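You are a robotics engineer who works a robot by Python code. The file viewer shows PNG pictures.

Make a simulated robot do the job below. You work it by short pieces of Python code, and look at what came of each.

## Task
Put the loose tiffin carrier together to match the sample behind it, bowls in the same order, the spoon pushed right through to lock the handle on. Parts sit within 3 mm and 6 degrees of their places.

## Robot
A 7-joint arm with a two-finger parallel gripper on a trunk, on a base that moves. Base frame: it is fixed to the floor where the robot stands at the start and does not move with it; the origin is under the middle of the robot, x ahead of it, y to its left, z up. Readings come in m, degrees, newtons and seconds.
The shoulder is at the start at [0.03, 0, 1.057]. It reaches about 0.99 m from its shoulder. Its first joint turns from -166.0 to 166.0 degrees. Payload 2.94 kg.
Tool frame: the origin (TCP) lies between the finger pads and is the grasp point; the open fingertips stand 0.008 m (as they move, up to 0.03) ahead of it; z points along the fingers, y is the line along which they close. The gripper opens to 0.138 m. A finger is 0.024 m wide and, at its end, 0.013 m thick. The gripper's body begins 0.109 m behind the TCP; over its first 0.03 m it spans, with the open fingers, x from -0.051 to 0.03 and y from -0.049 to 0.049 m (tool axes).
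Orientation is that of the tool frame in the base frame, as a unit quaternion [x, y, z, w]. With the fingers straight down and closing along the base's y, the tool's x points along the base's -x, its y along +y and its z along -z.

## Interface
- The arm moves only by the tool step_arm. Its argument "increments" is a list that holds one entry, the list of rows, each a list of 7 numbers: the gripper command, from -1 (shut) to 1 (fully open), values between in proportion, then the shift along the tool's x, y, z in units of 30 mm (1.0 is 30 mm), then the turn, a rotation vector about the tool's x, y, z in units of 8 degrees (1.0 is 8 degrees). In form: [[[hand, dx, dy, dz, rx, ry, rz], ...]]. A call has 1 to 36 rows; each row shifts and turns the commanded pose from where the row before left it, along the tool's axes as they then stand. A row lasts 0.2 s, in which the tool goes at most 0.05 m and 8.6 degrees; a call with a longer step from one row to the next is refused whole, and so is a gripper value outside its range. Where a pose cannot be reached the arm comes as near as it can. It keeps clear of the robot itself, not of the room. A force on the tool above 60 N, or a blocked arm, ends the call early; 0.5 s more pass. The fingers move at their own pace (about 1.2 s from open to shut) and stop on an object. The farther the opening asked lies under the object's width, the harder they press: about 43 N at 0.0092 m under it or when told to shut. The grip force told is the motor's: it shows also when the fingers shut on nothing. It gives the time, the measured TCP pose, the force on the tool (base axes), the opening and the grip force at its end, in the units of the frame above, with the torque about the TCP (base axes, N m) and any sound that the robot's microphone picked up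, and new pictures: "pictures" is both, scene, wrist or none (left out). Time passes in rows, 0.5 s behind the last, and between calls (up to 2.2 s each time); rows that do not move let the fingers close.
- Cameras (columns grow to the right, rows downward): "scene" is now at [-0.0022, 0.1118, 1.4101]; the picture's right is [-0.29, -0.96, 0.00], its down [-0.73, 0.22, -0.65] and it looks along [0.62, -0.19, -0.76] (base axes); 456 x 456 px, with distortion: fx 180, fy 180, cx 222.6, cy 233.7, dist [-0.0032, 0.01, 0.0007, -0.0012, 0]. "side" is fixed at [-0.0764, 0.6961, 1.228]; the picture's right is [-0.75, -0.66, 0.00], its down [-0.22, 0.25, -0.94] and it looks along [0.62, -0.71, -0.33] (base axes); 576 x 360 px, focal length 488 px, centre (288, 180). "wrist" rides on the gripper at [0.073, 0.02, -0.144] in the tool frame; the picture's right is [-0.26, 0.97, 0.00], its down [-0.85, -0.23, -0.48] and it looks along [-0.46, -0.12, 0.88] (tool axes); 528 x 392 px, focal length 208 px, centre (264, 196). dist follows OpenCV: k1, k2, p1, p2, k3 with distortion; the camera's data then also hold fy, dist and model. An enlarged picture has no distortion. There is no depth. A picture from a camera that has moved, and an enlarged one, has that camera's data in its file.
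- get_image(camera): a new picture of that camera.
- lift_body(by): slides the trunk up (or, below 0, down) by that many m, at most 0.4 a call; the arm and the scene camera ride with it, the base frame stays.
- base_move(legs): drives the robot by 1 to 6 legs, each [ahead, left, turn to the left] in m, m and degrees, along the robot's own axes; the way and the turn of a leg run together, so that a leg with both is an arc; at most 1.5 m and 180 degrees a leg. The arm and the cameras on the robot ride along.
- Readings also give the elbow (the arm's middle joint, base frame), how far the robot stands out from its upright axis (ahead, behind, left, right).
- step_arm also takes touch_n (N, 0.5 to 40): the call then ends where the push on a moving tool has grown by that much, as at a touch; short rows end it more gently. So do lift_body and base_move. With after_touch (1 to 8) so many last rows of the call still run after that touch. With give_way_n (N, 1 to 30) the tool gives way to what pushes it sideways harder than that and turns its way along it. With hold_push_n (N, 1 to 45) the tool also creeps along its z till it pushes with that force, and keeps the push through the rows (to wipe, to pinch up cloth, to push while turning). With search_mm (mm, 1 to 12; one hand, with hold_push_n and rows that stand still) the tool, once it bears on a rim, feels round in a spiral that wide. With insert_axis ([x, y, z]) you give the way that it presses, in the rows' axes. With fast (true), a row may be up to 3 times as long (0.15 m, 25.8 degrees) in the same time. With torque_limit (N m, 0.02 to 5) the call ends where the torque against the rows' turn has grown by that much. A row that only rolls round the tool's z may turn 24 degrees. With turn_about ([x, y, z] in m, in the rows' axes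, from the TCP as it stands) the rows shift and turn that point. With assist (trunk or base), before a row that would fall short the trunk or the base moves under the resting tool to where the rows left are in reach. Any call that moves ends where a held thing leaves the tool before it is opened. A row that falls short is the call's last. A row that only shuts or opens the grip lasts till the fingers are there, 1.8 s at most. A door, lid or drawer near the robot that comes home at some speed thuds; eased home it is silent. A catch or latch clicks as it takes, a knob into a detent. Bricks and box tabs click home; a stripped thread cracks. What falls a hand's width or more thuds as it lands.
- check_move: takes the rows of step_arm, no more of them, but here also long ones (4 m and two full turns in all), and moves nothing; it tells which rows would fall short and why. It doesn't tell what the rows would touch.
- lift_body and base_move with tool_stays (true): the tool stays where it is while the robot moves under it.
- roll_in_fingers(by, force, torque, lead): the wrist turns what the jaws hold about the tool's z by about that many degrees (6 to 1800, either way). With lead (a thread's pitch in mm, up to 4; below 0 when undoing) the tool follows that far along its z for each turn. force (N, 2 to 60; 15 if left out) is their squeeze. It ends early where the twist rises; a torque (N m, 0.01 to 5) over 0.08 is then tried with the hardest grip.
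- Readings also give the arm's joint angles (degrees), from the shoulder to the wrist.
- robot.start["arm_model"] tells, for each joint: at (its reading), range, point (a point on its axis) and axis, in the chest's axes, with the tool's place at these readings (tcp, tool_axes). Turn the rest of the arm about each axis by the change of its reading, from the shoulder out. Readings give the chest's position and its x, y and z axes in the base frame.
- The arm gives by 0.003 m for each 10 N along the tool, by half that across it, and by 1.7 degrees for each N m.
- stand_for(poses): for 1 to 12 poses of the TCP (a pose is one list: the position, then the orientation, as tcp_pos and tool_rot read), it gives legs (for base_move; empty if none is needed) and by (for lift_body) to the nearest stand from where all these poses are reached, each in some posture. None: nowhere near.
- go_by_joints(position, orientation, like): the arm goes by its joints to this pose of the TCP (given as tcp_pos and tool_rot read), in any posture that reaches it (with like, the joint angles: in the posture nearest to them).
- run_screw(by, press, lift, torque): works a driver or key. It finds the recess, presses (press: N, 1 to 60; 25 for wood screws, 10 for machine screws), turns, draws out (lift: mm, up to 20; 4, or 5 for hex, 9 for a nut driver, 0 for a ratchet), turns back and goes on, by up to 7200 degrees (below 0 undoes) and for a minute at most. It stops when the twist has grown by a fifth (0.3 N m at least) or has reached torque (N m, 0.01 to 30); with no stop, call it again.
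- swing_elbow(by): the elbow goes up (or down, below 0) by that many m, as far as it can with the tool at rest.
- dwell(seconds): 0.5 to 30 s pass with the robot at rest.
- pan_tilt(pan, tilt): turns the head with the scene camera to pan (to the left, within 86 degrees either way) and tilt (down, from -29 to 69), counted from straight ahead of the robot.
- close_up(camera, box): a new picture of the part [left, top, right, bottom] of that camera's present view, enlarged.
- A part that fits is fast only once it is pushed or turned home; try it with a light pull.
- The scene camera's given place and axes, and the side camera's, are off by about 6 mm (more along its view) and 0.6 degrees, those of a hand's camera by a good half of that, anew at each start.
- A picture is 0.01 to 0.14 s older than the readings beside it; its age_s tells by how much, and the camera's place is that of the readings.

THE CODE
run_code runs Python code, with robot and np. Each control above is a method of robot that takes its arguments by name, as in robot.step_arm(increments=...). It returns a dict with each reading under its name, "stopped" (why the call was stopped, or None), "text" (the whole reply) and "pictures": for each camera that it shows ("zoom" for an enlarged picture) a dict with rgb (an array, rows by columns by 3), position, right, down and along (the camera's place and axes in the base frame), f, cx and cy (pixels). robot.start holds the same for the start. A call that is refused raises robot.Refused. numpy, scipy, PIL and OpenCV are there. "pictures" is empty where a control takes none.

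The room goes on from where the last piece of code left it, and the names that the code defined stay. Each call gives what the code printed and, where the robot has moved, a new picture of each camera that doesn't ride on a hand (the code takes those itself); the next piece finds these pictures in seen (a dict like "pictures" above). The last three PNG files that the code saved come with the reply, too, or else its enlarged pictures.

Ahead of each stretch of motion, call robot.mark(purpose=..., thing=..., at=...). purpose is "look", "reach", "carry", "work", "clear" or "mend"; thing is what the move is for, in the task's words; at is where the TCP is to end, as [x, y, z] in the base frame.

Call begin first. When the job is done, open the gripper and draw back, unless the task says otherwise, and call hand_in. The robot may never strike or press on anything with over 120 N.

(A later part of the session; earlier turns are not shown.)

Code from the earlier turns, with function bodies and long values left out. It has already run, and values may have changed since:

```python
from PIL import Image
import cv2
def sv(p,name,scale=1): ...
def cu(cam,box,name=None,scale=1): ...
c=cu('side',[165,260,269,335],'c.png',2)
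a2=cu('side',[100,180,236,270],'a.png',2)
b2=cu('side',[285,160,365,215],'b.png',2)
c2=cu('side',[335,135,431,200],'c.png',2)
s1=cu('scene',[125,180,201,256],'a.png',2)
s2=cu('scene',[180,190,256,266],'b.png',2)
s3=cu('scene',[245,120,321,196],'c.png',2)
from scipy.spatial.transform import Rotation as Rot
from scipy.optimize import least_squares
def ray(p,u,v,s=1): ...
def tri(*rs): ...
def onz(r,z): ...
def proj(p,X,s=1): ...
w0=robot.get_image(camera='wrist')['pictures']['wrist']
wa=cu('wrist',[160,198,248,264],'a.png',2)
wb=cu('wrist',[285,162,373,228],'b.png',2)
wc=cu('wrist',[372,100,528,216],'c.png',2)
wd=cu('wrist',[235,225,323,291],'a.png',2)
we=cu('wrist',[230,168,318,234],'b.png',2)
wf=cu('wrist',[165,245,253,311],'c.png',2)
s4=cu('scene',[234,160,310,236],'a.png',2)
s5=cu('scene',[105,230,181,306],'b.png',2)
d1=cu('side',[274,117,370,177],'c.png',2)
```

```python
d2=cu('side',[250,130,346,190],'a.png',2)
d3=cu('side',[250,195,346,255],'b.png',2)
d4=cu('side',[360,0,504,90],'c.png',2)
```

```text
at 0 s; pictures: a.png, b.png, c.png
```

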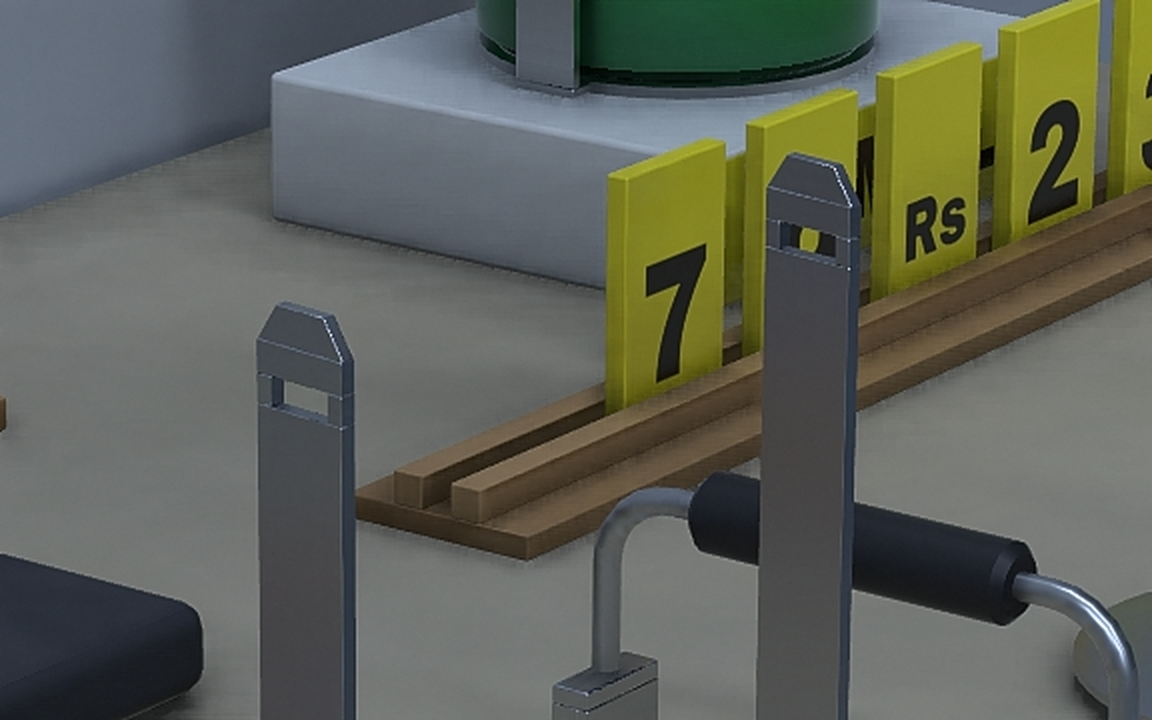

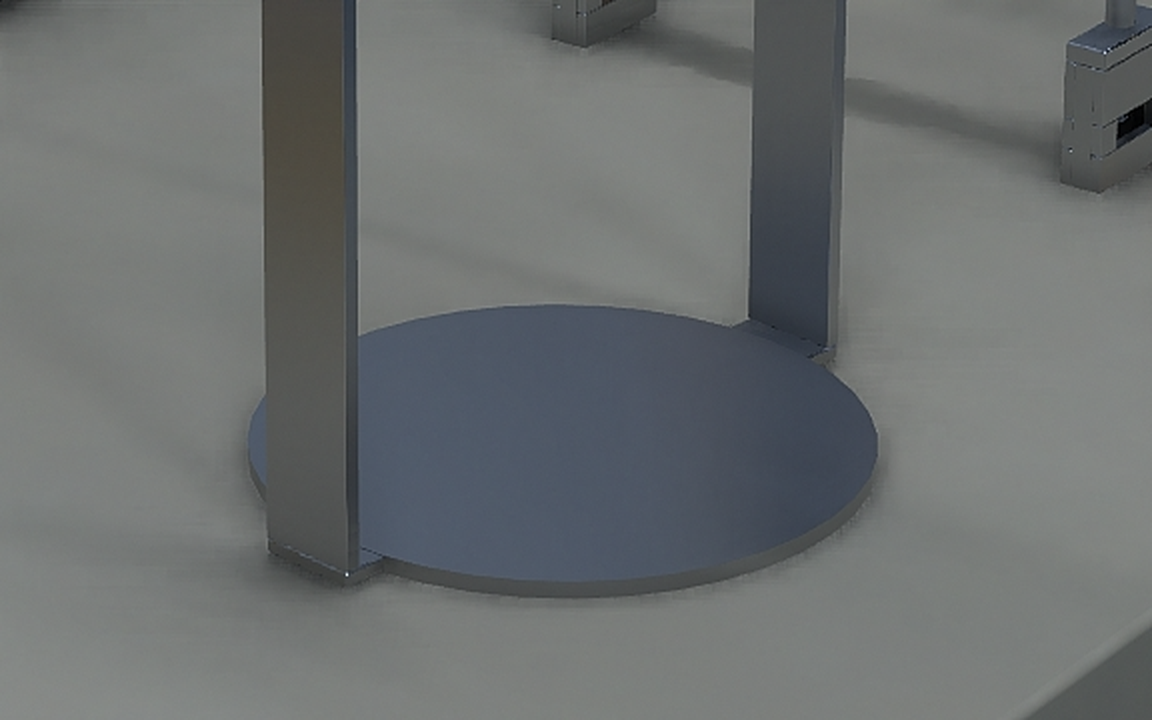

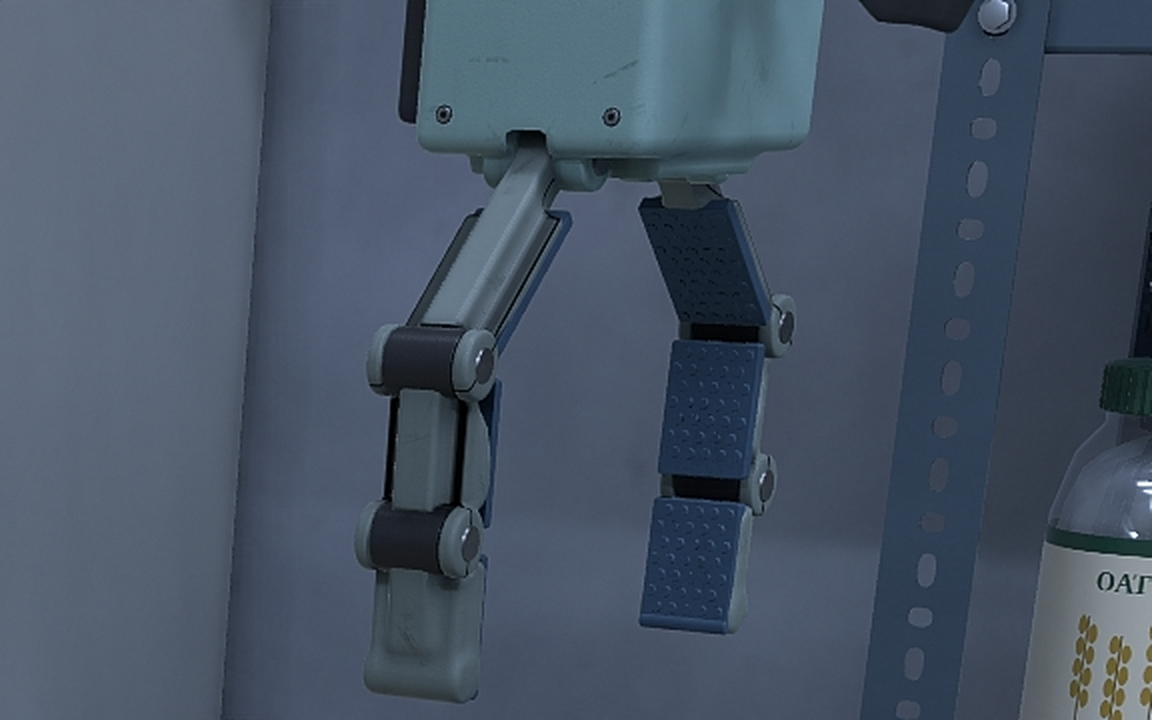

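```python
r=robot.get_image(camera='wrist'); print(r['text']); print(r.keys())
print(robot.start['text'])
for k,p in robot.start['pictures'].items(): print(k,{kk:(v if kk!='rgb' else v.shape) for kk,v in p.items()})
```

```text
taken
dict_keys(['stopped', 'text', 'taken', 'pictures'])
t: 0.0
tcp_pos: [0.3595, -0.239, 1.0867]
tool_rot: [0.0, 1.0, 0.0, 0.0]
contact_force: [0.9, -0.4, 0.2]
moment: [-0.02, 0.02, -0.04]
gripper_width: 0.138
gripper_force: 0.1
joint angles: [27.1, 4.3, -9.4, 100.5, 0.7, 75.3, -36.7]
elbow: [0.0834, -0.0352, 1.4131]
trunk travel left (down, up): [-0.277, 0.177]
robot x, y, heading: [0.0007, -0.0003, 0.2]
stands out: [0.411, 0.283, 0.283, 0.333]
chest position: [0.001, -0.0004, 1.0564]
chest axes: [[1.0, 0.0, 0.0], [0.0, 1.0, 0.0], [0.0, 0.0, 1.0]]
head pan, tilt: [-16.6, 49.6]
scene {'position': array([-0.0022,  0.1118,  1.4101]), 'right': array([-0.2863, -0.9581,  0.    ]), 'down': array([-0.7297,  0.218 , -0.6481]), 'along': array([ 0.6209, -0.1855, -0.7616]), 'f': 180.0, 'cx': 222.6, 'cy': 233.7, 'fy': 180.0, 'dist': array([-0.0032,  0.01  ,  0.0007, -0.0012,  0.    ]), 'model': 'radial', 'age_s': 0.037, 'rgb': (456, 456, 3)}
wrist {'position': array([ 0.2882, -0.2205,  1.2294]), 'right': array([0.2614, 0.9653, 0.0003]), 'down': array([ 0.8486, -0.2299,  0.4764]), 'along': array([ 0.4599, -0.1243, -0.8793]), 'f': 207.6, 'cx': 264.0, 'cy': 196.0, 'age_s': 0.038, 'rgb': (392, 528, 3)}
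side {'position': array([-0.0764,  0.6961,  1.228 ]), 'right': array([-0.7483, -0.6633,  0.    ]), 'down': array([-0.2222,  0.2506, -0.9423]), 'along': array([ 0.625 , -0.7051, -0.3349]), 'f': 487.7, 'cx': 288.0, 'cy': 180.0, 'age_s': 0.046, 'rgb': (360, 576, 3)}
at 0 s; pictures: none, as the robot has not moved
```

```python
def camtype(p):
    return {(360,576):'side',(456,456):'scene',(392,528):'wrist'}[p['rgb'].shape[:2]]
CAL={k:np.zeros(6) for k in ['side','scene','wrist']}
def corr(p,cal=None):
    cal=(cal or CAL)[camtype(p)]
    if '_R' not in p:
        R=np.stack([p['right'],p['down'],p['along']],1); U,_,Vt=np.linalg.svd(R); p['_R']=U@Vt
    R=p['_R']
    R2=R@Rot.from_rotvec(cal[3:]).as_matrix()
    return dict(position=p['position']+R@cal[:3],right=R2[:,0],down=R2[:,1],along=R2[:,2],f=p['f'],cx=p['cx'],cy=p['cy'],rgb=p['rgb'])
OBS={}
def ob(n,*l):
    OBS.setdefault(n,[])
    for p,u,v in l: OBS[n].append((p,u/2,v/2))
ob('T_rail_fl',(d2,527,561),(s4,110,462),(wd,830,293))
ob('rail_fl_top',(d2,527,537),(s4,109,454),(wd,834,309))
ob('rail_fr_top',(d1,1110,302),(s4,845,268),(wf,149,458))
ob('T_rail_fr',(d1,1109,321),(s4,843,277),(wf,157,441))
ob('7tr',(d2,707,243),(s4,296,305),(wd,456,611))
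ob('7tl',(d2,646,267),(s4,248,316),(wd,560,585))
ob('5tr',(d1,1006,164),(s4,808,183),(wf,212,634))
ob('h_n_tfl',(b2,797,517),(s2,720,453),(wb,622,96))
ob('h_n_tfr',(b2,873,474),(s2,777,443),(wb,489,140))
ob('h_n_tbl',(b2,759,505),(wb,627,138))
ob('h_n_tbr',(b2,838,464),(wb,496,179))
ob('T_h_n_bfl',(b2,792,668),(s2,717,516),(wb,577,46))
ob('T_h_n_bfr',(b2,866,627),(s2,773,503),(wb,450,85))
ob('h_f_tfr',(b2,311,327),(wb,601,657))
ob('4tl',(a2,155,401),(s1,63,473))
ob('T_4bl',(a2,189,657),(s1,125,587))
ob('T_4br',(a2,340,587),(s1,232,562))
ob('T_rest_fl',(c,472,609),(s5,331,558))
ob('T_rest_fr',(c,940,277),(s5,689,438))
ob('g_lugA',(c2,648,274),(s4,688,574),(wa,708,253))
ob('g_lugB',(c2,744,274),(s4,745,595),(wa,600,202))
ob('scr1',(d4,444,114),(s3,570,345))
ob('scr2',(d4,611,117),(s3,682,437))
ob('hingeL1',(d4,484,365),(s3,427,686),(wc,543,607))
ob('hingeL2',(d4,470,542),(s3,392,838),(wc,172,406))
ob('postLtop',(d2,305,308),(wc,1008,492),(s2,106,269))
ob('postRtop',(d2,813,158),(s2,482,206))
ob('postLfoot',(d3,347,574),(s2,174,638))
ob('spoontip',(c,992,84),(s5,769,343))
ob('spoonneck',(c,383,495),(s5,305,493))
def bundle(OBS,verbose=True):
    names=list(OBS)
    X0=[tri(*[ray(corr(p),u,v) for p,u,v in OBS[n]])[0] for n in names]
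    x0=np.concatenate([CAL['side'],CAL['scene'],CAL['wrist'],[0.81],np.ravel(X0)])
    sig=np.array([.004,.004,.007,.007,.007,.007]*2+[.0025,.0025,.004,.004,.004,.004])
    def res(x,det=False):
        cal={'side':x[:6],'scene':x[6:12],'wrist':x[12:18]}
        cache={};out=[x[:18]/sig];D={}
        for i,n in enumerate(names):
            X=x[19+3*i:22+3*i];D[n]=[]
            for p,u,v in OBS[n]:
                if id(p) not in cache: cache[id(p)]=corr(p,cal)
                e=proj(cache[id(p)],X)[0]-[u,v];out.append(e/0.7);D[n].append(np.round(e,1).tolist())
            if n.startswith('T_'): out.append([(X[2]-x[18])/0.0002])
        return D if det else np.concatenate(out)
    s=least_squares(res,x0,x_scale=0.001,loss='soft_l1',f_scale=2)
    x=s.x;D=res(x,True)
    cov=np.linalg.inv(s.jac.T@s.jac);sd=np.sqrt(np.diag(cov))
    P={n:x[19+3*i:22+3*i] for i,n in enumerate(names)}
    if verbose:
        for i,n in enumerate(names): print(n,P[n],np.round(sd[19+3*i:22+3*i]*1000,1),D[n])
    print('table',x[18],sd[18])
    for j,k in enumerate(['side','scene','wrist']): print(k,x[6*j:6*j+3]*1000,np.degrees(x[6*j+3:6*j+6]),'+-',np.round(sd[6*j:6*j+3]*1000,1),np.round(np.degrees(sd[6*j+3:6*j+6]),2))
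    return {'side':x[:6],'scene':x[6:12],'wrist':x[12:18]},P,x[18]
cal,P,ZT=bundle(OBS); CAL.update(cal)
wg=cu('wrist',[85,180,205,290],'a.png',2)
wh=cu('wrist',[335,135,455,225],'b.png',2)
```

```text
T_rail_fl [ 0.6967 -0.2215  0.7967] [4.5 3.2 4.2] [[0.7, -2.7], [-0.6, -0.3], [0.6, -0.1]]
rail_fl_top [ 0.6975 -0.2217  0.8008] [4.4 3.2 4.2] [[-0.3, -0.1], [0.2, -0.5], [-0.1, -0.5]]
rail_fr_top [ 0.729  -0.6191  0.8027] [5.5 5.3 4.3] [[0.3, 0.1], [-0.0, 0.6], [0.2, 0.5]]
T_rail_fr [ 0.7294 -0.6196  0.7971] [5.4 5.2 4.2] [[0.1, 0.4], [-0.8, 0.8], [-0.4, 0.5]]
7tr [ 0.7277 -0.3194  0.8401] [4.7 3.5 4.1] [[-0.5, -0.2], [0.7, -0.4], [0.0, -0.6]]
7tl [ 0.7256 -0.2949  0.8402] [4.7 3.4 4.1] [[-0.3, -0.2], [0.5, -0.1], [0.0, -0.3]]
5tr [ 0.7505 -0.5966  0.8411] [5.6 5.1 4.1] [[-0.0, -0.0], [-0.2, -0.1], [-0.1, -0.1]]
h_n_tfl [ 0.4739 -0.1191  0.8246] [3.2 2.6 4. ] [[0.6, 0.0], [-0.4, 6.2], [0.3, 1.4]]
h_n_tfr [ 0.4755 -0.1426  0.8251] [3.2 2.6 4. ] [[-0.5, -0.4], [0.6, 2.5], [-0.0, 0.0]]
h_n_tbl [ 0.4817 -0.119   0.8246] [3.2 2.6 4. ] [[0.3, 0.2], [0.2, 0.3]]
h_n_tbr [ 0.4828 -0.1425  0.825 ] [3.3 2.6 4. ] [[-1.1, -0.6], [-0.6, -1.2]]
T_h_n_bfl [ 0.4738 -0.1196  0.7972] [3.2 2.6 4.2] [[0.0, 0.7], [-1.3, -0.9], [-0.7, -0.2]]
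T_h_n_bfr [ 0.4753 -0.1431  0.797 ] [3.2 2.6 4.2] [[-0.2, -0.1], [-0.7, -2.3], [-0.5, -0.9]]
h_f_tfr [ 0.5909 -0.135   0.8236] [3.7 2.8 4.1] [[-0.4, -0.3], [-0.3, -0.5]]
4tl [0.626  0.3248 0.8593] [3.8 3.9 4. ] [[-0.0, -0.0], [0.0, 0.1]]
T_4bl [0.6269 0.3236 0.7972] [4.  3.9 4.2] [[-0.5, 0.9], [2.0, 0.0]]
T_4br [0.6294 0.2849 0.7972] [4.  3.7 4.2] [[-0.4, 1.8], [2.0, -0.4]]
T_rest_fl [0.3855 0.3331 0.7968] [2.9 3.5 4.2] [[0.2, -0.6], [-1.0, 0.2]]
T_rest_fr [0.3971 0.2245 0.7969] [2.9 3.  4.2] [[0.2, -0.6], [-0.7, 0.2]]
g_lugA [ 0.5175 -0.3932  0.8417] [3.8 3.5 4. ] [[0.9, 0.5], [0.1, -0.4], [0.4, 0.5]]
g_lugB [ 0.5012 -0.4089  0.8416] [3.8 3.5 4. ] [[0.5, 0.5], [0.1, -1.2], [0.3, 0.1]]
scr1 [ 0.3801 -0.1897  1.2049] [2.8 2.5 3. ] [[0.0, 0.0], [-0.0, -0.0]]
scr2 [ 0.3385 -0.1897  1.2053] [2.7 2.5 2.9] [[0.0, 0.0], [-0.0, -0.0]]
hingeL1 [ 0.3457 -0.1532  1.152 ] [2.6 2.3 3. ] [[-0.9, 0.2], [0.5, -0.6], [0.0, -0.2]]
hingeL2 [ 0.3449 -0.1548  1.1126] [2.6 2.3 3. ] [[0.3, -0.0], [-0.1, 0.2], [0.0, 0.1]]
postLtop [0.482  0.0852 0.9671] [3.  2.7 3.5] [[0.8, 0.8], [0.6, 14.2], [-0.2, 0.5]]
postRtop [ 0.4772 -0.03    0.9679] [3.  2.5 3.5] [[-0.1, -0.1], [0.2, 0.3]]
postLfoot [0.4723 0.085  0.7984] [3.1 2.7 4.2] [[0.1, 0.0], [-0.1, -0.1]]
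spoontip [0.4151 0.1936 0.8124] [2.9 2.9 4.1] [[0.0, 0.0], [-0.0, -0.0]]
spoonneck [0.4019 0.3357 0.8099] [3.  3.5 4.1] [[-0.1, -0.1], [0.2, 0.3]]
table 0.7970211598961007 0.0041728062246632665
side [0.0107 4.5049 3.7288] [-0.4549  0.6502 -0.6426] +- [3.1 3.2 5.6] [0.07 0.2  0.13]
scene [ 1.0698 -0.1714  0.3004] [-0.2765  0.5752 -0.3406] +- [2.1 2.2 3.8] [0.13 0.16 0.16]
wrist [ 0.3769  0.7677 -3.9762] [ 0.6347 -0.6948 -0.4406] +- [2.3 2.2 3.3] [0.14 0.15 0.18]
at 0 s; pictures: a.png, b.png
```

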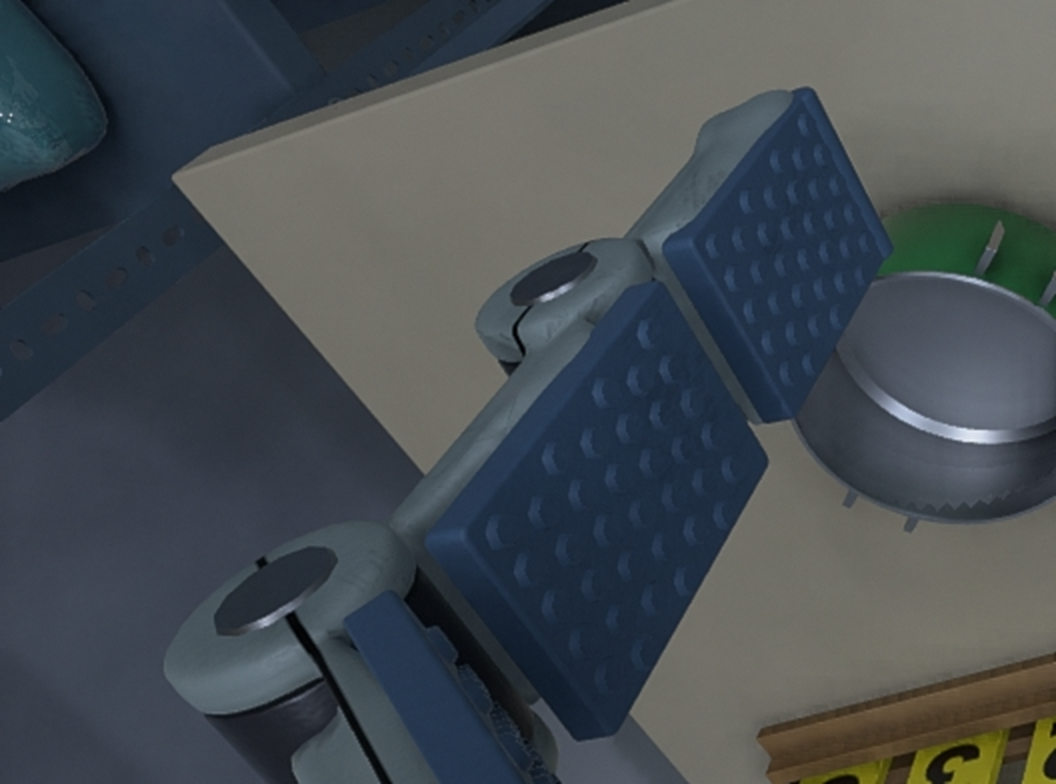

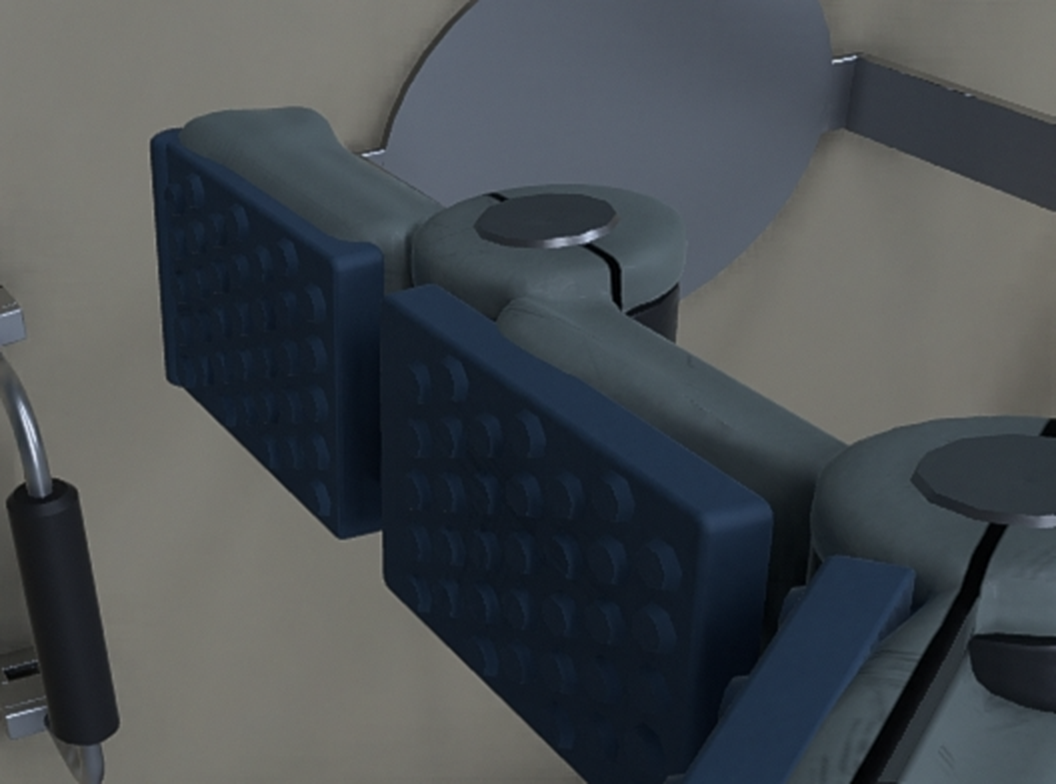

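```python
from PIL import ImageDraw
RTC=np.diag([-1,1,-1.])@corr(w0,{k:np.zeros(6) for k in CAL})['right'][:,None]
_R=w0['_R']; RTC=np.diag([-1,1,-1.])@_R   # camera axes in the tool frame
PTC=np.array([0.073,0.02,-0.144])
def toolpose(pw):
    corr(pw); R=pw['_R']@RTC.T
    return pw['position']-R@PTC,R
print(toolpose(w0))
ob('hingeR1',(wg,276,590),(d4,786,325))
ob('hingeR2',(wg,553,277),(d4,767,484))
ob('hingeL2',(wh,545,218))
def sheet(names,fn,P=None,h=16,k=5,ncol=7):
    tiles=[]
    for n in names:
        for p,u,v in OBS[n]:
            M=np.array([[k,0,h*k-(u-0.5)*k-0.5],[0,k,h*k-(v-0.5)*k-0.5]],float)
            t=cv2.warpAffine(np.asarray(p['rgb']),M,(2*h*k,2*h*k),flags=cv2.INTER_CUBIC)
            t=np.clip(t*1.5,0,255).astype(np.uint8)
            im=Image.fromarray(t);d=ImageDraw.Draw(im);c0=h*k
            d.ellipse([c0-2,c0-2,c0+2,c0+2],fill=(255,0,0))
            if P is not None and n in P:
                q=(proj(corr(p),P[n])[0]-[u,v])*k+c0; d.ellipse([q[0]-2,q[1]-2,q[0]+2,q[1]+2],outline=(0,255,0))
            d.text((2,2),n+' '+camtype(p),fill=(255,255,0));tiles.append(im)
    W=2*h*k;S=Image.new('RGB',(W*ncol,W*((len(tiles)+ncol-1)//ncol)))
    for i,t in enumerate(tiles): S.paste(t,(W*(i%ncol),W*(i//ncol)))
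    S.save(fn)
nm=list(OBS)
sheet(nm[:14],'a.png',P);sheet(nm[14:],'b.png',P)
```

```text
(array([ 0.3612, -0.2405,  1.0854]), array([[-1., -0., -0.],
       [ 0.,  1.,  0.],
       [-0., -0., -1.]]))
at 0 s; pictures: a.png, b.png
```

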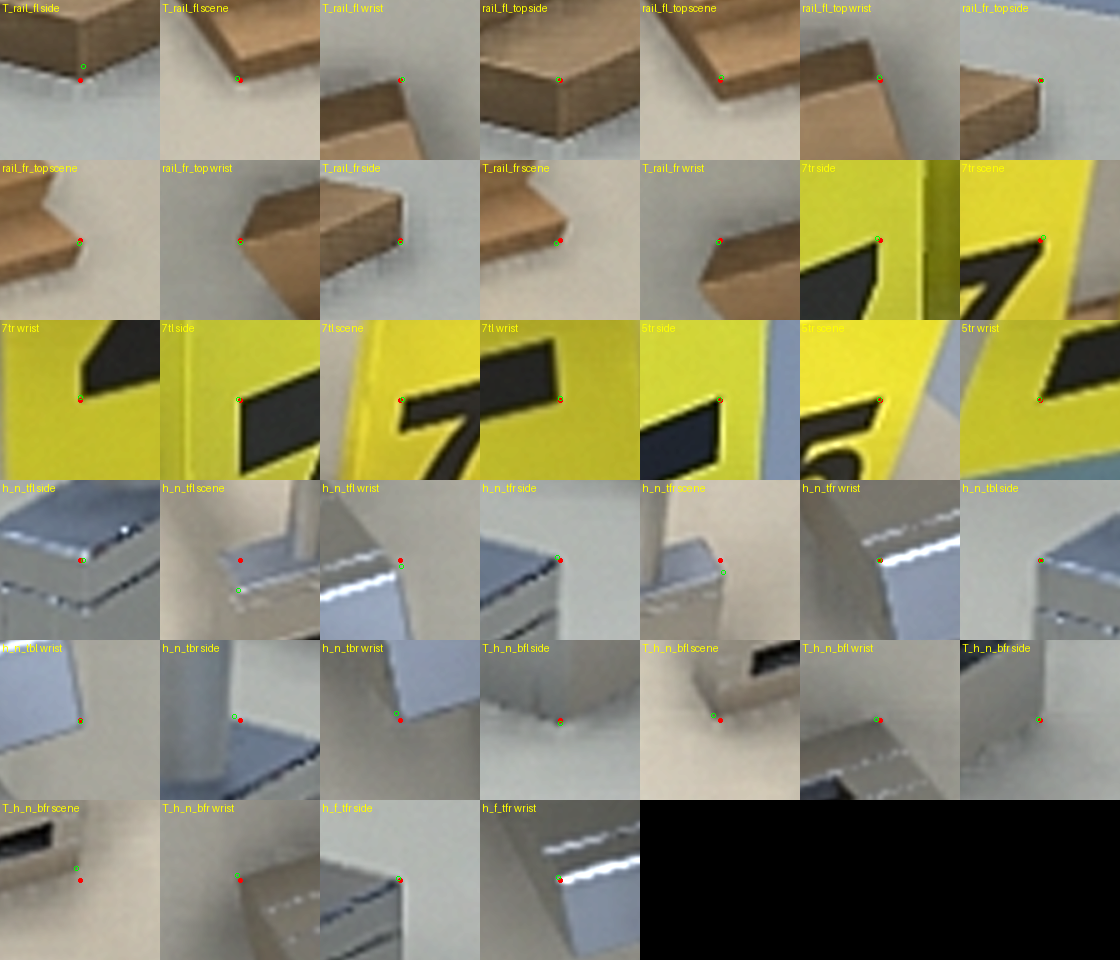

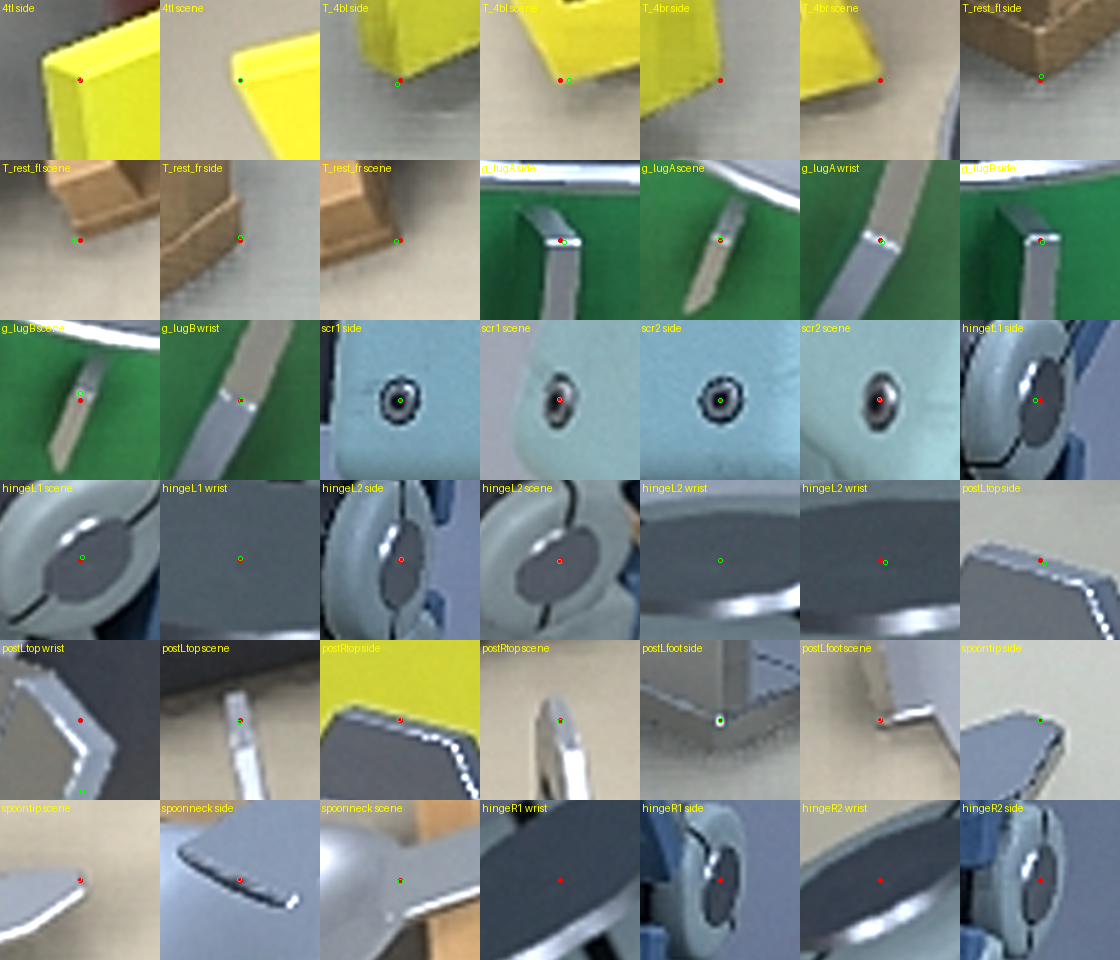

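```python
def rep(n,p,u,v):
    OBS[n]=[o for o in OBS[n] if o[0] is not p]+[(p,u/2,v/2)]
rep('postLtop',wc,1009,521);rep('h_n_tfl',s2,718,465);rep('h_n_tfr',s2,777,448);rep('T_h_n_bfr',s2,772,498);rep('h_n_tfl',wb,621,100)
rep('T_h_n_bfl',s2,715,514);rep('T_rest_fl',s5,330,557);rep('T_rail_fl',d2,527,560);rep('g_lugB',s4,745,593)
del OBS['h_n_tbr']
SYM=[('hingeL1','hingeR1',w0),('hingeL2','hingeR2',w0)]
def extra(P):
    t,R=toolpose(w0);o=[]
    T=lambda n:(P[n]-t)@R
    for a_,b_,_ in SYM:
        o+=list((T(a_)-T(b_)*[1,-1,1])/0.0003)
    o+=list((T('scr1')-T('scr2')*[-1,1,1])/0.0004)
    return o
def bundle(OBS,verbose=True,tsig=0.0005):
    names=list(OBS)
    X0=[tri(*[ray(corr(p),u,v) for p,u,v in OBS[n]])[0] for n in names]
    x0=np.concatenate([CAL['side'],CAL['scene'],CAL['wrist'],[0.80],np.ravel(X0)])
    sig=np.array([.004,.004,.007,.009,.009,.009]*2+[.0025,.0025,.004,.006,.006,.006])
    def res(x,det=False):
        cal={'side':x[:6],'scene':x[6:12],'wrist':x[12:18]}
        cache={};out=[x[:18]/sig];D={};PP={}
        for i,n in enumerate(names):
            X=x[19+3*i:22+3*i];D[n]=[];PP[n]=X
            for p,u,v in OBS[n]:
                if id(p) not in cache: cache[id(p)]=corr(p,cal)
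                e=proj(cache[id(p)],X)[0]-[u,v];out.append(e/0.5)
                if det: D[n].append(np.round(e,1).tolist())
            if n.startswith('T_'): out.append([(X[2]-x[18])/tsig])
        out.append(extra(PP))
        return D if det else np.concatenate(out)
    s=least_squares(res,x0,x_scale=0.001,loss='soft_l1',f_scale=2)
    x=s.x;D=res(x,True)
    cov=np.linalg.inv(s.jac.T@s.jac);sd=np.sqrt(np.diag(cov))
    P={n:x[19+3*i:22+3*i] for i,n in enumerate(names)}
    if verbose:
        for i,n in enumerate(names): print(n,P[n],np.round(sd[19+3*i:22+3*i]*1000,1),D[n])
    print('table',x[18],sd[18],'extra',np.round(extra(P),1))
    for j,k in enumerate(['side','scene','wrist']): print(k,x[6*j:6*j+3]*1000,np.degrees(x[6*j+3:6*j+6]),'+-',np.round(sd[6*j:6*j+3]*1000,1),np.round(np.degrees(sd[6*j+3:6*j+6]),2))
    return {'side':x[:6],'scene':x[6:12],'wrist':x[12:18]},P,x[18]
cal,P,ZT=bundle(OBS); CAL.update(cal)
```

```text
T_rail_fl [ 0.7004 -0.2245  0.7927] [2.3 0.9 3.6] [[-0.7, 0.1], [-0.1, -0.1], [0.2, -0.6]]
rail_fl_top [ 0.7006 -0.2244  0.7977] [2.3 0.9 3.6] [[-0.1, 0.0], [0.2, -0.5], [-0.0, -0.3]]
rail_fr_top [ 0.7316 -0.6231  0.7994] [2.8 2.7 3.5] [[0.2, 0.1], [0.1, 0.5], [0.2, 0.4]]
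T_rail_fr [ 0.7315 -0.6232  0.7941] [2.8 2.7 3.5] [[0.2, -0.0], [-0.7, 0.6], [-0.2, 0.3]]
7tr [ 0.7307 -0.3226  0.8372] [2.4 1.1 3.5] [[-0.3, -0.1], [0.7, -0.4], [0.1, -0.4]]
7tl [ 0.7285 -0.2979  0.8372] [2.4 1.  3.5] [[-0.1, -0.0], [0.4, -0.1], [0.1, -0.1]]
5tr [ 0.753  -0.6005  0.838 ] [2.9 2.6 3.4] [[-0.1, -0.1], [-0.1, -0.3], [-0.1, -0.2]]
h_n_tfl [ 0.4766 -0.1214  0.8215] [1.3 0.9 3.3] [[0.1, 0.1], [0.4, 0.1], [0.2, 0.2]]
h_n_tfr [ 0.4778 -0.1449  0.822 ] [1.3 0.8 3.3] [[-0.4, -0.2], [-0.1, -0.2], [0.3, 0.3]]
h_n_tbl [ 0.4841 -0.1212  0.8216] [1.3 0.9 3.3] [[0.3, 0.2], [0.2, 0.3]]
T_h_n_bfl [ 0.4761 -0.1217  0.7944] [1.4 0.9 3.4] [[0.0, -0.0], [-0.2, -0.0], [-0.6, 0.1]]
T_h_n_bfr [ 0.4777 -0.1454  0.794 ] [1.4 0.8 3.4] [[-0.4, -0.4], [-0.5, -0.5], [-0.4, 0.1]]
h_f_tfr [ 0.5936 -0.1374  0.8207] [1.8 0.9 3.4] [[-0.2, -0.2], [-0.2, -0.3]]
4tl [0.6299 0.3242 0.857 ] [2.  3.2 3.4] [[0.0, 0.0], [-0.0, -0.1]]
T_4bl [0.6296 0.3237 0.7956] [2.2 3.2 3.6] [[-0.3, 0.2], [0.7, 0.2]]
T_4br [0.6317 0.2849 0.796 ] [2.2 3.  3.6] [[-0.1, 0.6], [0.4, -0.3]]
T_rest_fl [0.3887 0.3328 0.7937] [1.5 3.1 3.4] [[-0.0, -0.2], [-0.1, 0.2]]
T_rest_fr [0.4001 0.2235 0.7936] [1.4 2.6 3.4] [[0.1, -0.1], [-0.3, -0.1]]
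g_lugA [ 0.5196 -0.3964  0.8386] [1.5 1.1 3.3] [[0.8, 0.4], [-0.1, -0.3], [0.3, 0.4]]
g_lugB [ 0.5033 -0.4121  0.8387] [1.5 1.2 3.3] [[0.2, 0.2], [0.1, 0.1], [-0.0, -0.2]]
scr1 [ 0.382  -0.1929  1.2037] [0.3 0.6 2.7] [[0.0, -0.1], [0.0, -0.1]]
scr2 [ 0.3403 -0.1929  1.204 ] [0.3 0.6 2.7] [[-0.1, 0.1], [0.0, 0.1]]
hingeL1 [ 0.3474 -0.156   1.1508] [0.4 0.5 2.7] [[-0.6, -0.3], [0.4, -0.5], [-0.0, -0.1]]
hingeL2 [ 0.3466 -0.1576  1.1112] [0.5 0.5 2.7] [[0.4, -0.6], [-0.3, 0.2], [-0.5, -0.1], [0.4, 0.1]]
postLtop [0.4851 0.0835 0.965 ] [1.1 1.8 3. ] [[0.5, 0.3], [-0.4, 0.2], [0.2, 1.0]]
postRtop [ 0.48   -0.0324  0.9656] [1.1 1.3 3. ] [[-0.1, -0.1], [0.1, 0.3]]
postLfoot [0.4752 0.0835 0.7953] [1.5 1.9 3.4] [[0.1, 0.1], [-0.1, -0.2]]
spoontip [0.4179 0.1926 0.8095] [1.4 2.4 3.4] [[0.1, 0.0], [-0.1, -0.1]]
spoonneck [0.4048 0.3355 0.8072] [1.5 3.2 3.4] [[-0.1, -0.1], [0.1, 0.2]]
hingeR1 [ 0.3475 -0.3249  1.1513] [0.5 0.6 2.7] [[-0.1, -0.0], [-0.2, 0.9]]
hingeR2 [ 0.3465 -0.3236  1.1115] [0.5 0.5 2.7] [[0.1, 0.0], [-0.0, 0.4]]
table 0.7941542172006936 0.0034312318450977412 extra [ 0.4  0.5  1.7 -0.2 -0.4  1.1  0.   0.1  0.7]
side [-1.7508  4.9442  3.0476] [-0.5011  0.6992 -0.5634] +- [2.  2.9 5.3] [0.08 0.1  0.13]
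scene [ 3.0453 -1.4073  1.1194] [-0.3321  0.5231 -0.2559] +- [1.5 2.1 3.3] [0.15 0.11 0.08]
wrist [-1.6294  2.1553 -1.4508] [ 0.6672 -0.7025 -0.3772] +- [0.4 1.3 2.4] [0.15 0.12 0.08]
at 0 s; pictures: none, as the robot has not moved
```

```python
def R_(p,u,v): return ray(corr(p),u/2,v/2)
def T_(*l): return tri(*[R_(*x) for x in l])
t0,R0=toolpose(w0)
for l in [((d4,640,629),(wg,895,252)),((d4,727,634),(wg,810,84))]:
    X,e=T_(*l);print('pad tip',(X-t0)@R0,e)
from scipy.ndimage import map_coordinates,gaussian_filter
def snap(p,uv,nrm,rng=3):
    if '_g' not in p: p['_g']=gaussian_filter(np.asarray(p['rgb']).astype(float),(0.6,0.6,0))
    s=np.arange(-rng-0.5,rng+0.51,0.25)
    Q=uv[:,None,:]+s[None,:,None]*nrm[:,None,:]-0.5
    I=np.stack([map_coordinates(p['_g'][...,c],[Q[...,1],Q[...,0]],order=1,mode='nearest') for c in range(3)],-1)
    G=np.linalg.norm(I[:,4:]-I[:,:-4],axis=-1);ss=s[2:-2]
    j=G.argmax(1);H,W=p['rgb'].shape[:2]
    ok=(j>0)&(j<len(ss)-1)&(G.max(1)>4)&(uv[:,0]>rng)&(uv[:,0]<W-rng)&(uv[:,1]>rng)&(uv[:,1]<H-rng)
    return uv+ss[j][:,None]*nrm,ok
def circ(c,r,n=120,a0=0,a1=360):
    a=np.radians(np.linspace(a0,a1,n));return np.array(c)+r*np.stack([np.cos(a),np.sin(a),0*a],1)
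def fitcirc(pts,z0=0.84,fixz=False,fixr=None):
    rs=[R_(*q) for q in pts]
    X=np.array([onz(r,z0) for r in rs])
    def f(x):
        z=z0 if fixz else x[2]
        return [np.linalg.norm(onz(r,z)[:2]-x[:2])-(fixr or x[3]) for r in rs]
    s=least_squares(f,[*X.mean(0)[:2],z0,0.05],x_scale=.001)
    return s.x,np.round(s.fun*1000,1)
def L(p,*uv): return [(p,u,v) for u,v in uv]
gc=fitcirc(L(wa,(490,239),(785,490),(545,660),(310,565),(700,303),(720,614))+L(c2,(414,180),(854,203),(600,124),(660,255))+L(s4,(628,470),(730,407),(770,573)));print('green',gc)
rc=fitcirc(L(a2,(144,220),(582,172),(410,112),(310,281))+L(s1,(268,290),(538,245),(425,183),(375,354)));print('red',rc)
yc=fitcirc(L(a2,(526,424),(1011,385),(800,299),(730,515))+L(s1,(256,600),(561,540),(440,463),(370,686)));print('yellow',yc)
lc=fitcirc(L(we,(232,390),(761,385),(497,617),(300,545),(690,545))+L(c2,(574,567),(92,553),(290,474))+L(s4,(251,685),(518,708),(365,604)),0.80);print('lid',lc)
kc=fitcirc(L(we,(436,433),(558,433),(497,487),(497,380))+L(b2,(987,260),(1114,262),(1050,283))+L(s4,(359,667),(420,670),(388,647)),0.82);print('knob top',kc)
kb=fitcirc(L(we,(437,400),(554,400),(496,350))+L(b2,(985,318),(1111,320),(1050,344))+L(s4,(386,711),(355,690)),0.81);print('knob bot',kb)
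pc=fitcirc(L(d3,(248,440),(878,440),(565,304),(570,581))+L(s2,(188,597),(476,588),(333,481),(332,705))+L(wc,(275,173),(393,290)),0.80);print('plate',pc)
print('red lugs',T_((a2,106,256),(s1,248,271)),T_((a2,147,284),(s1,244,308)),T_((a2,612,151),(s1,563,270)),T_((a2,566,127),(s1,562,235)))
print('yel lugs',T_((a2,837,535),(s1,337,713)),T_((a2,937,508),(s1,405,713)),T_((a2,622,327),(s1,420,453)),T_((a2,716,304),(s1,480,452)))
print('green far lugs',onz(R_(wa,357,630),0.8386),onz(R_(wa,458,672),0.8386))
```

```text
pad tip [-0.0107 -0.0709  0.0125] [0.0007497599748718881, 0.0007497599748718873]
pad tip [ 0.0141 -0.0703  0.0113] [0.0002398675717659388, 0.0002398675717659644]
green (array([ 0.5553, -0.4503,  0.841 ,  0.0541]), array([-0.9, -0.6, -1. ,  0.4,  1.9,  0.1, -0.2, -1.1,  1.9,  2.1, -1.1, -0.3, -1.3]))
red (array([0.7394, 0.2035, 0.8359, 0.0535]), array([-0.4, -0.5,  1. ,  1. , -0.3, -0.1, -0.4, -0.3]))
yellow (array([0.5668, 0.2127, 0.838 , 0.0534]), array([-0.4, -0.3,  1.1,  1.2, -0.6, -0.6, -0.1, -0.2]))
lid (array([ 0.5256, -0.2746,  0.8   ,  0.0531]), array([-0.2, -0.1, -0.2,  0.2,  0.3, -0.1,  0.6,  0.3, -0.4,  0.3, -0.7]))
knob top (array([ 0.5262, -0.2748,  0.8134,  0.012 ]), array([-0.1, -0. ,  0.1,  0.1, -0.1, -0.1,  0. ,  0. ,  0.1, -0. ]))
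knob bot (array([ 0.5257, -0.2748,  0.8014,  0.0118]), array([-0.2,  0. , -0.1,  0.1,  0.2,  0.1, -0.1, -0.1]))
plate (array([0.4805, 0.0242, 0.7963, 0.0518]), array([ 0.3, -0.1, -0.2, -0.3,  0.1,  0.4, -0.3,  0.1, -0. ,  0. ]))
red lugs (array([0.7572, 0.265 , 0.8328]), [0.00011716265544070735, 0.000117162655440513]) (array([0.7346, 0.2672, 0.8328]), [0.0003103989805111971, 0.00031039898051104966]) (array([0.721 , 0.1423, 0.8339]), [6.805272628377533e-07, 6.805272630016369e-07]) (array([0.7438, 0.1402, 0.8336]), [7.566370135203367e-05, 7.566370135184997e-05])
yel lugs (array([0.5091, 0.2414, 0.8363]), [5.165105583844768e-06, 5.165105583452165e-06]) (array([0.5028, 0.2195, 0.8363]), [9.26642658713318e-05, 9.266426587131772e-05]) (array([0.6307, 0.2059, 0.8335]), [0.00016876455463571584, 0.00016876455463547338]) (array([0.6236, 0.1841, 0.8344]), [2.739157863329377e-05, 2.73915786331365e-05])
green far lugs [ 0.5904 -0.5026  0.8386] [ 0.6066 -0.4866  0.8386]
at 0 s; pictures: none, as the robot has not moved
```

```python
OBS['4bl']=OBS.pop('T_4bl');OBS['4br']=OBS.pop('T_4br')
ob('r_l1',(a2,106,256),(s1,248,271));ob('r_l2',(a2,147,284),(s1,244,308));ob('r_l3',(a2,612,151),(s1,563,270));ob('r_l4',(a2,566,127),(s1,562,235))
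ob('y_l1',(a2,837,535),(s1,337,713));ob('y_l2',(a2,937,508),(s1,405,713))
ob('tipR1',(d4,640,629),(wg,895,252));ob('tipR2',(d4,725,634),(wg,810,84))
LUGS=['g_lugA','g_lugB','r_l1','r_l2','r_l3','r_l4','y_l1','y_l2']
def extra(P):
    t,R=toolpose(w0);o=[]
    T=lambda n:(P[n]-t)@R
    for a_,b_,_ in SYM:
        o+=list((T(a_)-T(b_)*[1,-1,1])/0.0003)
    o+=list((T('scr1')-T('scr2')*[-1,1,1])/[0.001,0.0004,0.0004])
    o+=[(T('tipR1')[2]-0.008)/0.001,(T('tipR2')[2]-0.008)/0.001,(T('tipR1')[0]+T('tipR2')[0])/0.001]
    z=np.array([P[n][2] for n in LUGS]);o+=list((z-z.mean())/0.0003)
    return o
cal,P,ZT=bundle(OBS,tsig=0.0003); CAL.update(cal)
sheet(LUGS[2:]+['tipR1','tipR2'],'a.png',P)
```

```text
T_rail_fl [ 0.7052 -0.2229  0.8002] [2.  0.8 1.7] [[-0.6, 0.2], [-0.3, -0.1], [-0.1, -0.1]]
rail_fl_top [ 0.7051 -0.2227  0.8056] [2.  0.8 1.7] [[-0.1, 0.0], [0.3, -0.5], [0.0, -0.3]]
rail_fr_top [ 0.7364 -0.6213  0.8059] [2.4 2.6 1.8] [[0.2, 0.1], [0.2, 0.5], [0.2, 0.4]]
T_rail_fr [ 0.7367 -0.6217  0.8003] [2.4 2.5 1.7] [[0.1, 0.3], [-0.6, 0.7], [-0.3, 0.4]]
7tr [ 0.7349 -0.321   0.845 ] [2.2 0.9 1.5] [[-0.3, -0.1], [0.8, -0.4], [0.1, -0.4]]
7tl [ 0.7327 -0.2963  0.8451] [2.1 0.9 1.5] [[-0.1, -0.0], [0.5, -0.1], [0.1, -0.1]]
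5tr [ 0.7574 -0.5989  0.8448] [2.5 2.4 1.6] [[-0.1, -0.1], [-0.0, -0.2], [-0.1, -0.2]]
h_n_tfl [ 0.4807 -0.12    0.8273] [0.9 0.8 1.5] [[0.1, 0.1], [0.5, 0.1], [0.2, 0.2]]
h_n_tfr [ 0.4819 -0.1435  0.8277] [0.9 0.7 1.5] [[-0.4, -0.2], [-0.1, -0.2], [0.4, 0.3]]
h_n_tbl [ 0.4882 -0.1198  0.8275] [0.9 0.8 1.5] [[0.3, 0.2], [0.2, 0.3]]
T_h_n_bfl [ 0.4805 -0.1201  0.8002] [0.9 0.8 1.7] [[0.0, -0.1], [-0.2, -0.0], [-0.6, 0.0]]
T_h_n_bfr [ 0.4821 -0.1438  0.7998] [0.9 0.7 1.7] [[-0.3, -0.7], [-0.3, -0.6], [-0.4, 0.1]]
h_f_tfr [ 0.5978 -0.1358  0.8277] [1.4 0.8 1.6] [[-0.2, -0.2], [-0.2, -0.3]]
4tl [0.6329 0.3259 0.8666] [1.8 3.1 1.4] [[-0.0, -0.0], [0.0, 0.0]]
T_rest_fl [0.3926 0.3344 0.8003] [1.  3.  1.7] [[-0.1, 0.1], [0.3, 0.1]]
T_rest_fr [0.404  0.2251 0.8   ] [0.9 2.5 1.7] [[0.1, -0.1], [-0.2, -0.1]]
g_lugA [ 0.5238 -0.395   0.8437] [1.1 1.1 1.5] [[0.8, 0.4], [-0.1, -0.3], [0.3, 0.4]]
g_lugB [ 0.5074 -0.4107  0.8436] [1.  1.1 1.5] [[0.3, 0.0], [0.2, 0.1], [-0.0, -0.3]]
scr1 [ 0.382  -0.1935  1.2081] [0.4 0.5 1. ] [[0.0, 0.1], [-0.0, -0.1]]
scr2 [ 0.3402 -0.1935  1.2081] [0.4 0.5 1. ] [[0.0, 0.1], [-0.0, -0.1]]
hingeL1 [ 0.3477 -0.1562  1.1549] [0.4 0.5 0.8] [[-0.5, -0.1], [0.3, -0.3], [-0.0, -0.1]]
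hingeL2 [ 0.3474 -0.1576  1.1153] [0.4 0.5 0.8] [[0.5, -0.3], [-0.5, 0.4], [-0.5, -0.1], [0.4, 0.1]]
postLtop [0.4873 0.0843 0.9718] [0.9 1.8 1. ] [[0.5, 0.4], [-0.3, 0.2], [0.2, 1.1]]
postRtop [ 0.4824 -0.0315  0.9719] [0.9 1.2 1. ] [[-0.1, -0.1], [0.1, 0.3]]
postLfoot [0.4793 0.0852 0.8021] [1.  1.8 1.7] [[0.1, 0.1], [-0.1, -0.2]]
spoontip [0.4217 0.1943 0.8161] [0.9 2.3 1.6] [[0.1, 0.1], [-0.1, -0.1]]
spoonneck [0.4084 0.3372 0.8144] [1.1 3.1 1.6] [[-0.1, -0.1], [0.1, 0.2]]
hingeR1 [ 0.3477 -0.3247  1.1551] [0.4 0.5 0.9] [[-0.0, 0.1], [0.1, 0.4]]
hingeR2 [ 0.3473 -0.3234  1.1153] [0.4 0.5 0.8] [[0.1, 0.1], [0.2, 0.0]]
4bl [0.6328 0.3259 0.8057] [1.9 3.1 1.7] [[-0.2, -0.2], [0.2, 0.5]]
4br [0.6349 0.2871 0.806 ] [1.8 2.9 1.7] [[0.1, 0.1], [-0.1, -0.1]]
r_l1 [0.7606 0.267  0.8437] [2.4 2.8 1.5] [[0.1, -0.0], [-0.1, -0.1]]
r_l2 [0.7379 0.2692 0.8436] [2.3 2.8 1.5] [[0.2, 0.1], [-0.4, -0.4]]
r_l3 [0.7245 0.1442 0.8437] [2.2 2.2 1.5] [[-0.0, -0.1], [0.0, 0.1]]
r_l4 [0.7474 0.1421 0.8437] [2.3 2.2 1.5] [[0.0, -0.0], [-0.0, -0.0]]
y_l1 [0.5127 0.2429 0.8439] [1.2 2.6 1.5] [[-0.1, 0.2], [0.2, 0.0]]
y_l2 [0.5063 0.2211 0.8439] [1.2 2.5 1.5] [[0.0, 0.2], [0.1, -0.2]]
tipR1 [ 0.3739 -0.3111  1.0768] [0.4 0.5 0.7] [[-2.4, -0.6], [-0.3, -0.5]]
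tipR2 [ 0.3487 -0.3106  1.0776] [0.4 0.5 0.7] [[0.1, 0.1], [0.0, 0.0]]
table 0.8001609001715645 0.0016816931344942638 extra [ 0.   0.2  0.5 -0.2 -0.1 -0.1  0.3 -0.  -0.2  0.6 -0.2 -0.2 -0.  -0.4 -0.2 -0.4 -0.1 -0.   0.6  0.5]
side [-0.1783  2.0182  1.41  ] [-0.2638  0.4205  0.0282] +- [2.  1.4 5.2] [0.04 0.08 0.05]
scene [ 5.6622 -0.5016 -1.8447] [ 0.2209  0.137  -0.0247] +- [1.4 1.1 3. ] [0.07 0.08 0.06]
wrist [-2.4849  3.3957 -4.4408] [ 0.1008 -0.2956 -0.2272] +- [0.3 0.5 1.2] [0.08 0.08 0.07]
at 0 s; pictures: a.png
```

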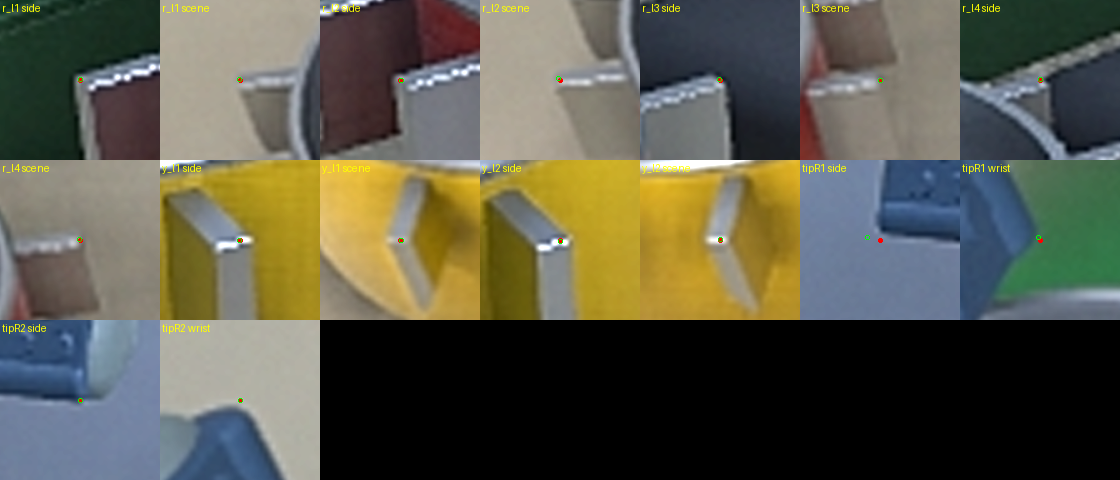

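```python
gc=fitcirc(L(wa,(490,239),(785,490),(545,660),(310,565),(700,303),(720,614))+L(c2,(414,180),(854,203),(600,124),(660,255))+L(s4,(628,470),(730,407),(770,573)));print('green',gc)
lc=fitcirc(L(we,(232,390),(761,385),(497,617),(300,545),(690,545))+L(c2,(574,567),(92,553),(290,474))+L(s4,(251,685),(518,708),(365,604)),0.80);print('lid',lc)
kc=fitcirc(L(we,(436,433),(558,433),(497,487),(497,380))+L(b2,(987,260),(1114,262),(1050,283))+L(s4,(359,667),(420,670),(388,647)),0.82);print('knob top',kc)
kb=fitcirc(L(we,(437,400),(554,400),(496,350))+L(b2,(985,318),(1111,320),(1050,344))+L(s4,(386,711),(355,690)),0.81);print('knob bot',kb)
pc=fitcirc(L(d3,(248,440),(878,440),(565,304),(570,581))+L(s2,(188,597),(476,588),(333,481),(332,705))+L(wc,(275,173),(393,290)),0.80);print('plate',pc)
gf=[onz(R_(wa,357,630),0.8437),onz(R_(wa,458,672),0.8437)]
def ang(v): return np.degrees(np.arctan2(v[1],v[0]))
gn=(P['g_lugA']+P['g_lugB'])/2;print('green',(gn+np.mean(gf,0))/2,ang(gn-np.mean(gf,0)),np.linalg.norm(gn-np.mean(gf,0)))
ra=(P['r_l1']+P['r_l2'])/2;rb=(P['r_l3']+P['r_l4'])/2;print('red',(ra+rb)/2,ang(ra-rb),np.linalg.norm(ra-rb))
ya=(P['y_l1']+P['y_l2'])/2;yb=(onz(R_(s1,420,453),.8437)+onz(R_(s1,480,452),.8437))/2;print('yellow',(ya+yb)/2,ang(ya-yb),np.linalg.norm(ya-yb))
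print('frame',(P['postLtop']+P['postRtop'])/2,ang(P['postLtop']-P['postRtop']),np.linalg.norm(P['postLtop']-P['postRtop']))
def onplane(r,p0,n):
    o,d=r;return o+d*((np.array(p0)-o)@n)/(d@n)
fa=ang(P['postLtop']-P['postRtop']);u_=np.array([np.cos(np.radians(fa)),np.sin(np.radians(fa)),0]);v_=np.array([u_[1],-u_[0],0]);FC=(P['postLtop']+P['postRtop'])/2
for nm_,uv in dict(sh_l=(257,340),sh_r=(343,364),top_l=(279,304),top_r=(321,316),slot_tl=(272,376),slot_tr=(328,393),slot_bl=(272,406),slot_br=(328,423)).items():
    X=onplane(R_(d2,*uv),P['postLtop']+0.0015*u_,u_);print(nm_,round((X-FC)@v_,4),round(X[2],4))
print('spoon',P['spoontip'],P['spoonneck'],np.linalg.norm(P['spoontip']-P['spoonneck']),ang(P['spoonneck']-P['spoontip']))
for nm_,uv in dict(end=(156,546),far=(235,472),near=(230,561),e1=(500,419),e2=(510,444)).items(): print(nm_,onz(R_(s5,*uv),0.815))
```

```text
green (array([ 0.5595, -0.449 ,  0.8463,  0.0544]), array([-0.8, -0.8, -0.8, -0. ,  1.8,  0.2, -0.6, -1.5,  2.2,  2.6, -1.3,  0.1, -1. ]))
lid (array([ 0.5303, -0.2731,  0.8059,  0.0531]), array([-0.1, -0.1, -0.1,  0.1,  0.4, -0. ,  0.4,  0.2, -0.4,  0.2, -0.6]))
knob top (array([ 0.5306, -0.2733,  0.8191,  0.012 ]), array([-0.1, -0. ,  0.2,  0.1, -0.2, -0.1,  0. , -0. ,  0. ,  0.1]))
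knob bot (array([ 0.5302, -0.2733,  0.807 ,  0.0118]), array([-0.2, -0. , -0.1,  0.1,  0.2,  0.1, -0. , -0.1]))
plate (array([0.4848, 0.0258, 0.8028, 0.052 ]), array([ 0. , -0.3,  0.1, -0.1,  0. ,  0.2, -0.1,  0.4, -0.1, -0. ]))
green [ 0.5594 -0.4482  0.8437] 134.0275081413849 0.12598031151957373
red [0.7426 0.2056 0.8437] 83.93544207147208 0.12564987703508945
yellow [0.5696 0.2143 0.8438] 163.62507293350438 0.12536159096296035
frame [0.4848 0.0264 0.9718] 87.55073624424632 0.11596926048107885
sh_l 0.0089 0.9654
sh_r -0.0092 0.9656
top_l 0.0042 0.972
top_r -0.0046 0.972
slot_tl 0.0058 0.9604
slot_tr -0.006 0.9604
slot_bl 0.0058 0.9557
slot_br -0.006 0.9557
spoon [0.4217 0.1943 0.8161] [0.4084 0.3372 0.8144] 0.14356749001050034 95.32537084823909
end [0.4021 0.3797 0.815 ]
far [0.422 0.358 0.815]
near [0.3904 0.358  0.815 ]
e1 [0.418  0.2788 0.815 ]
e2 [0.4078 0.276  0.815 ]
at 0 s; pictures: none, as the robot has not moved
```

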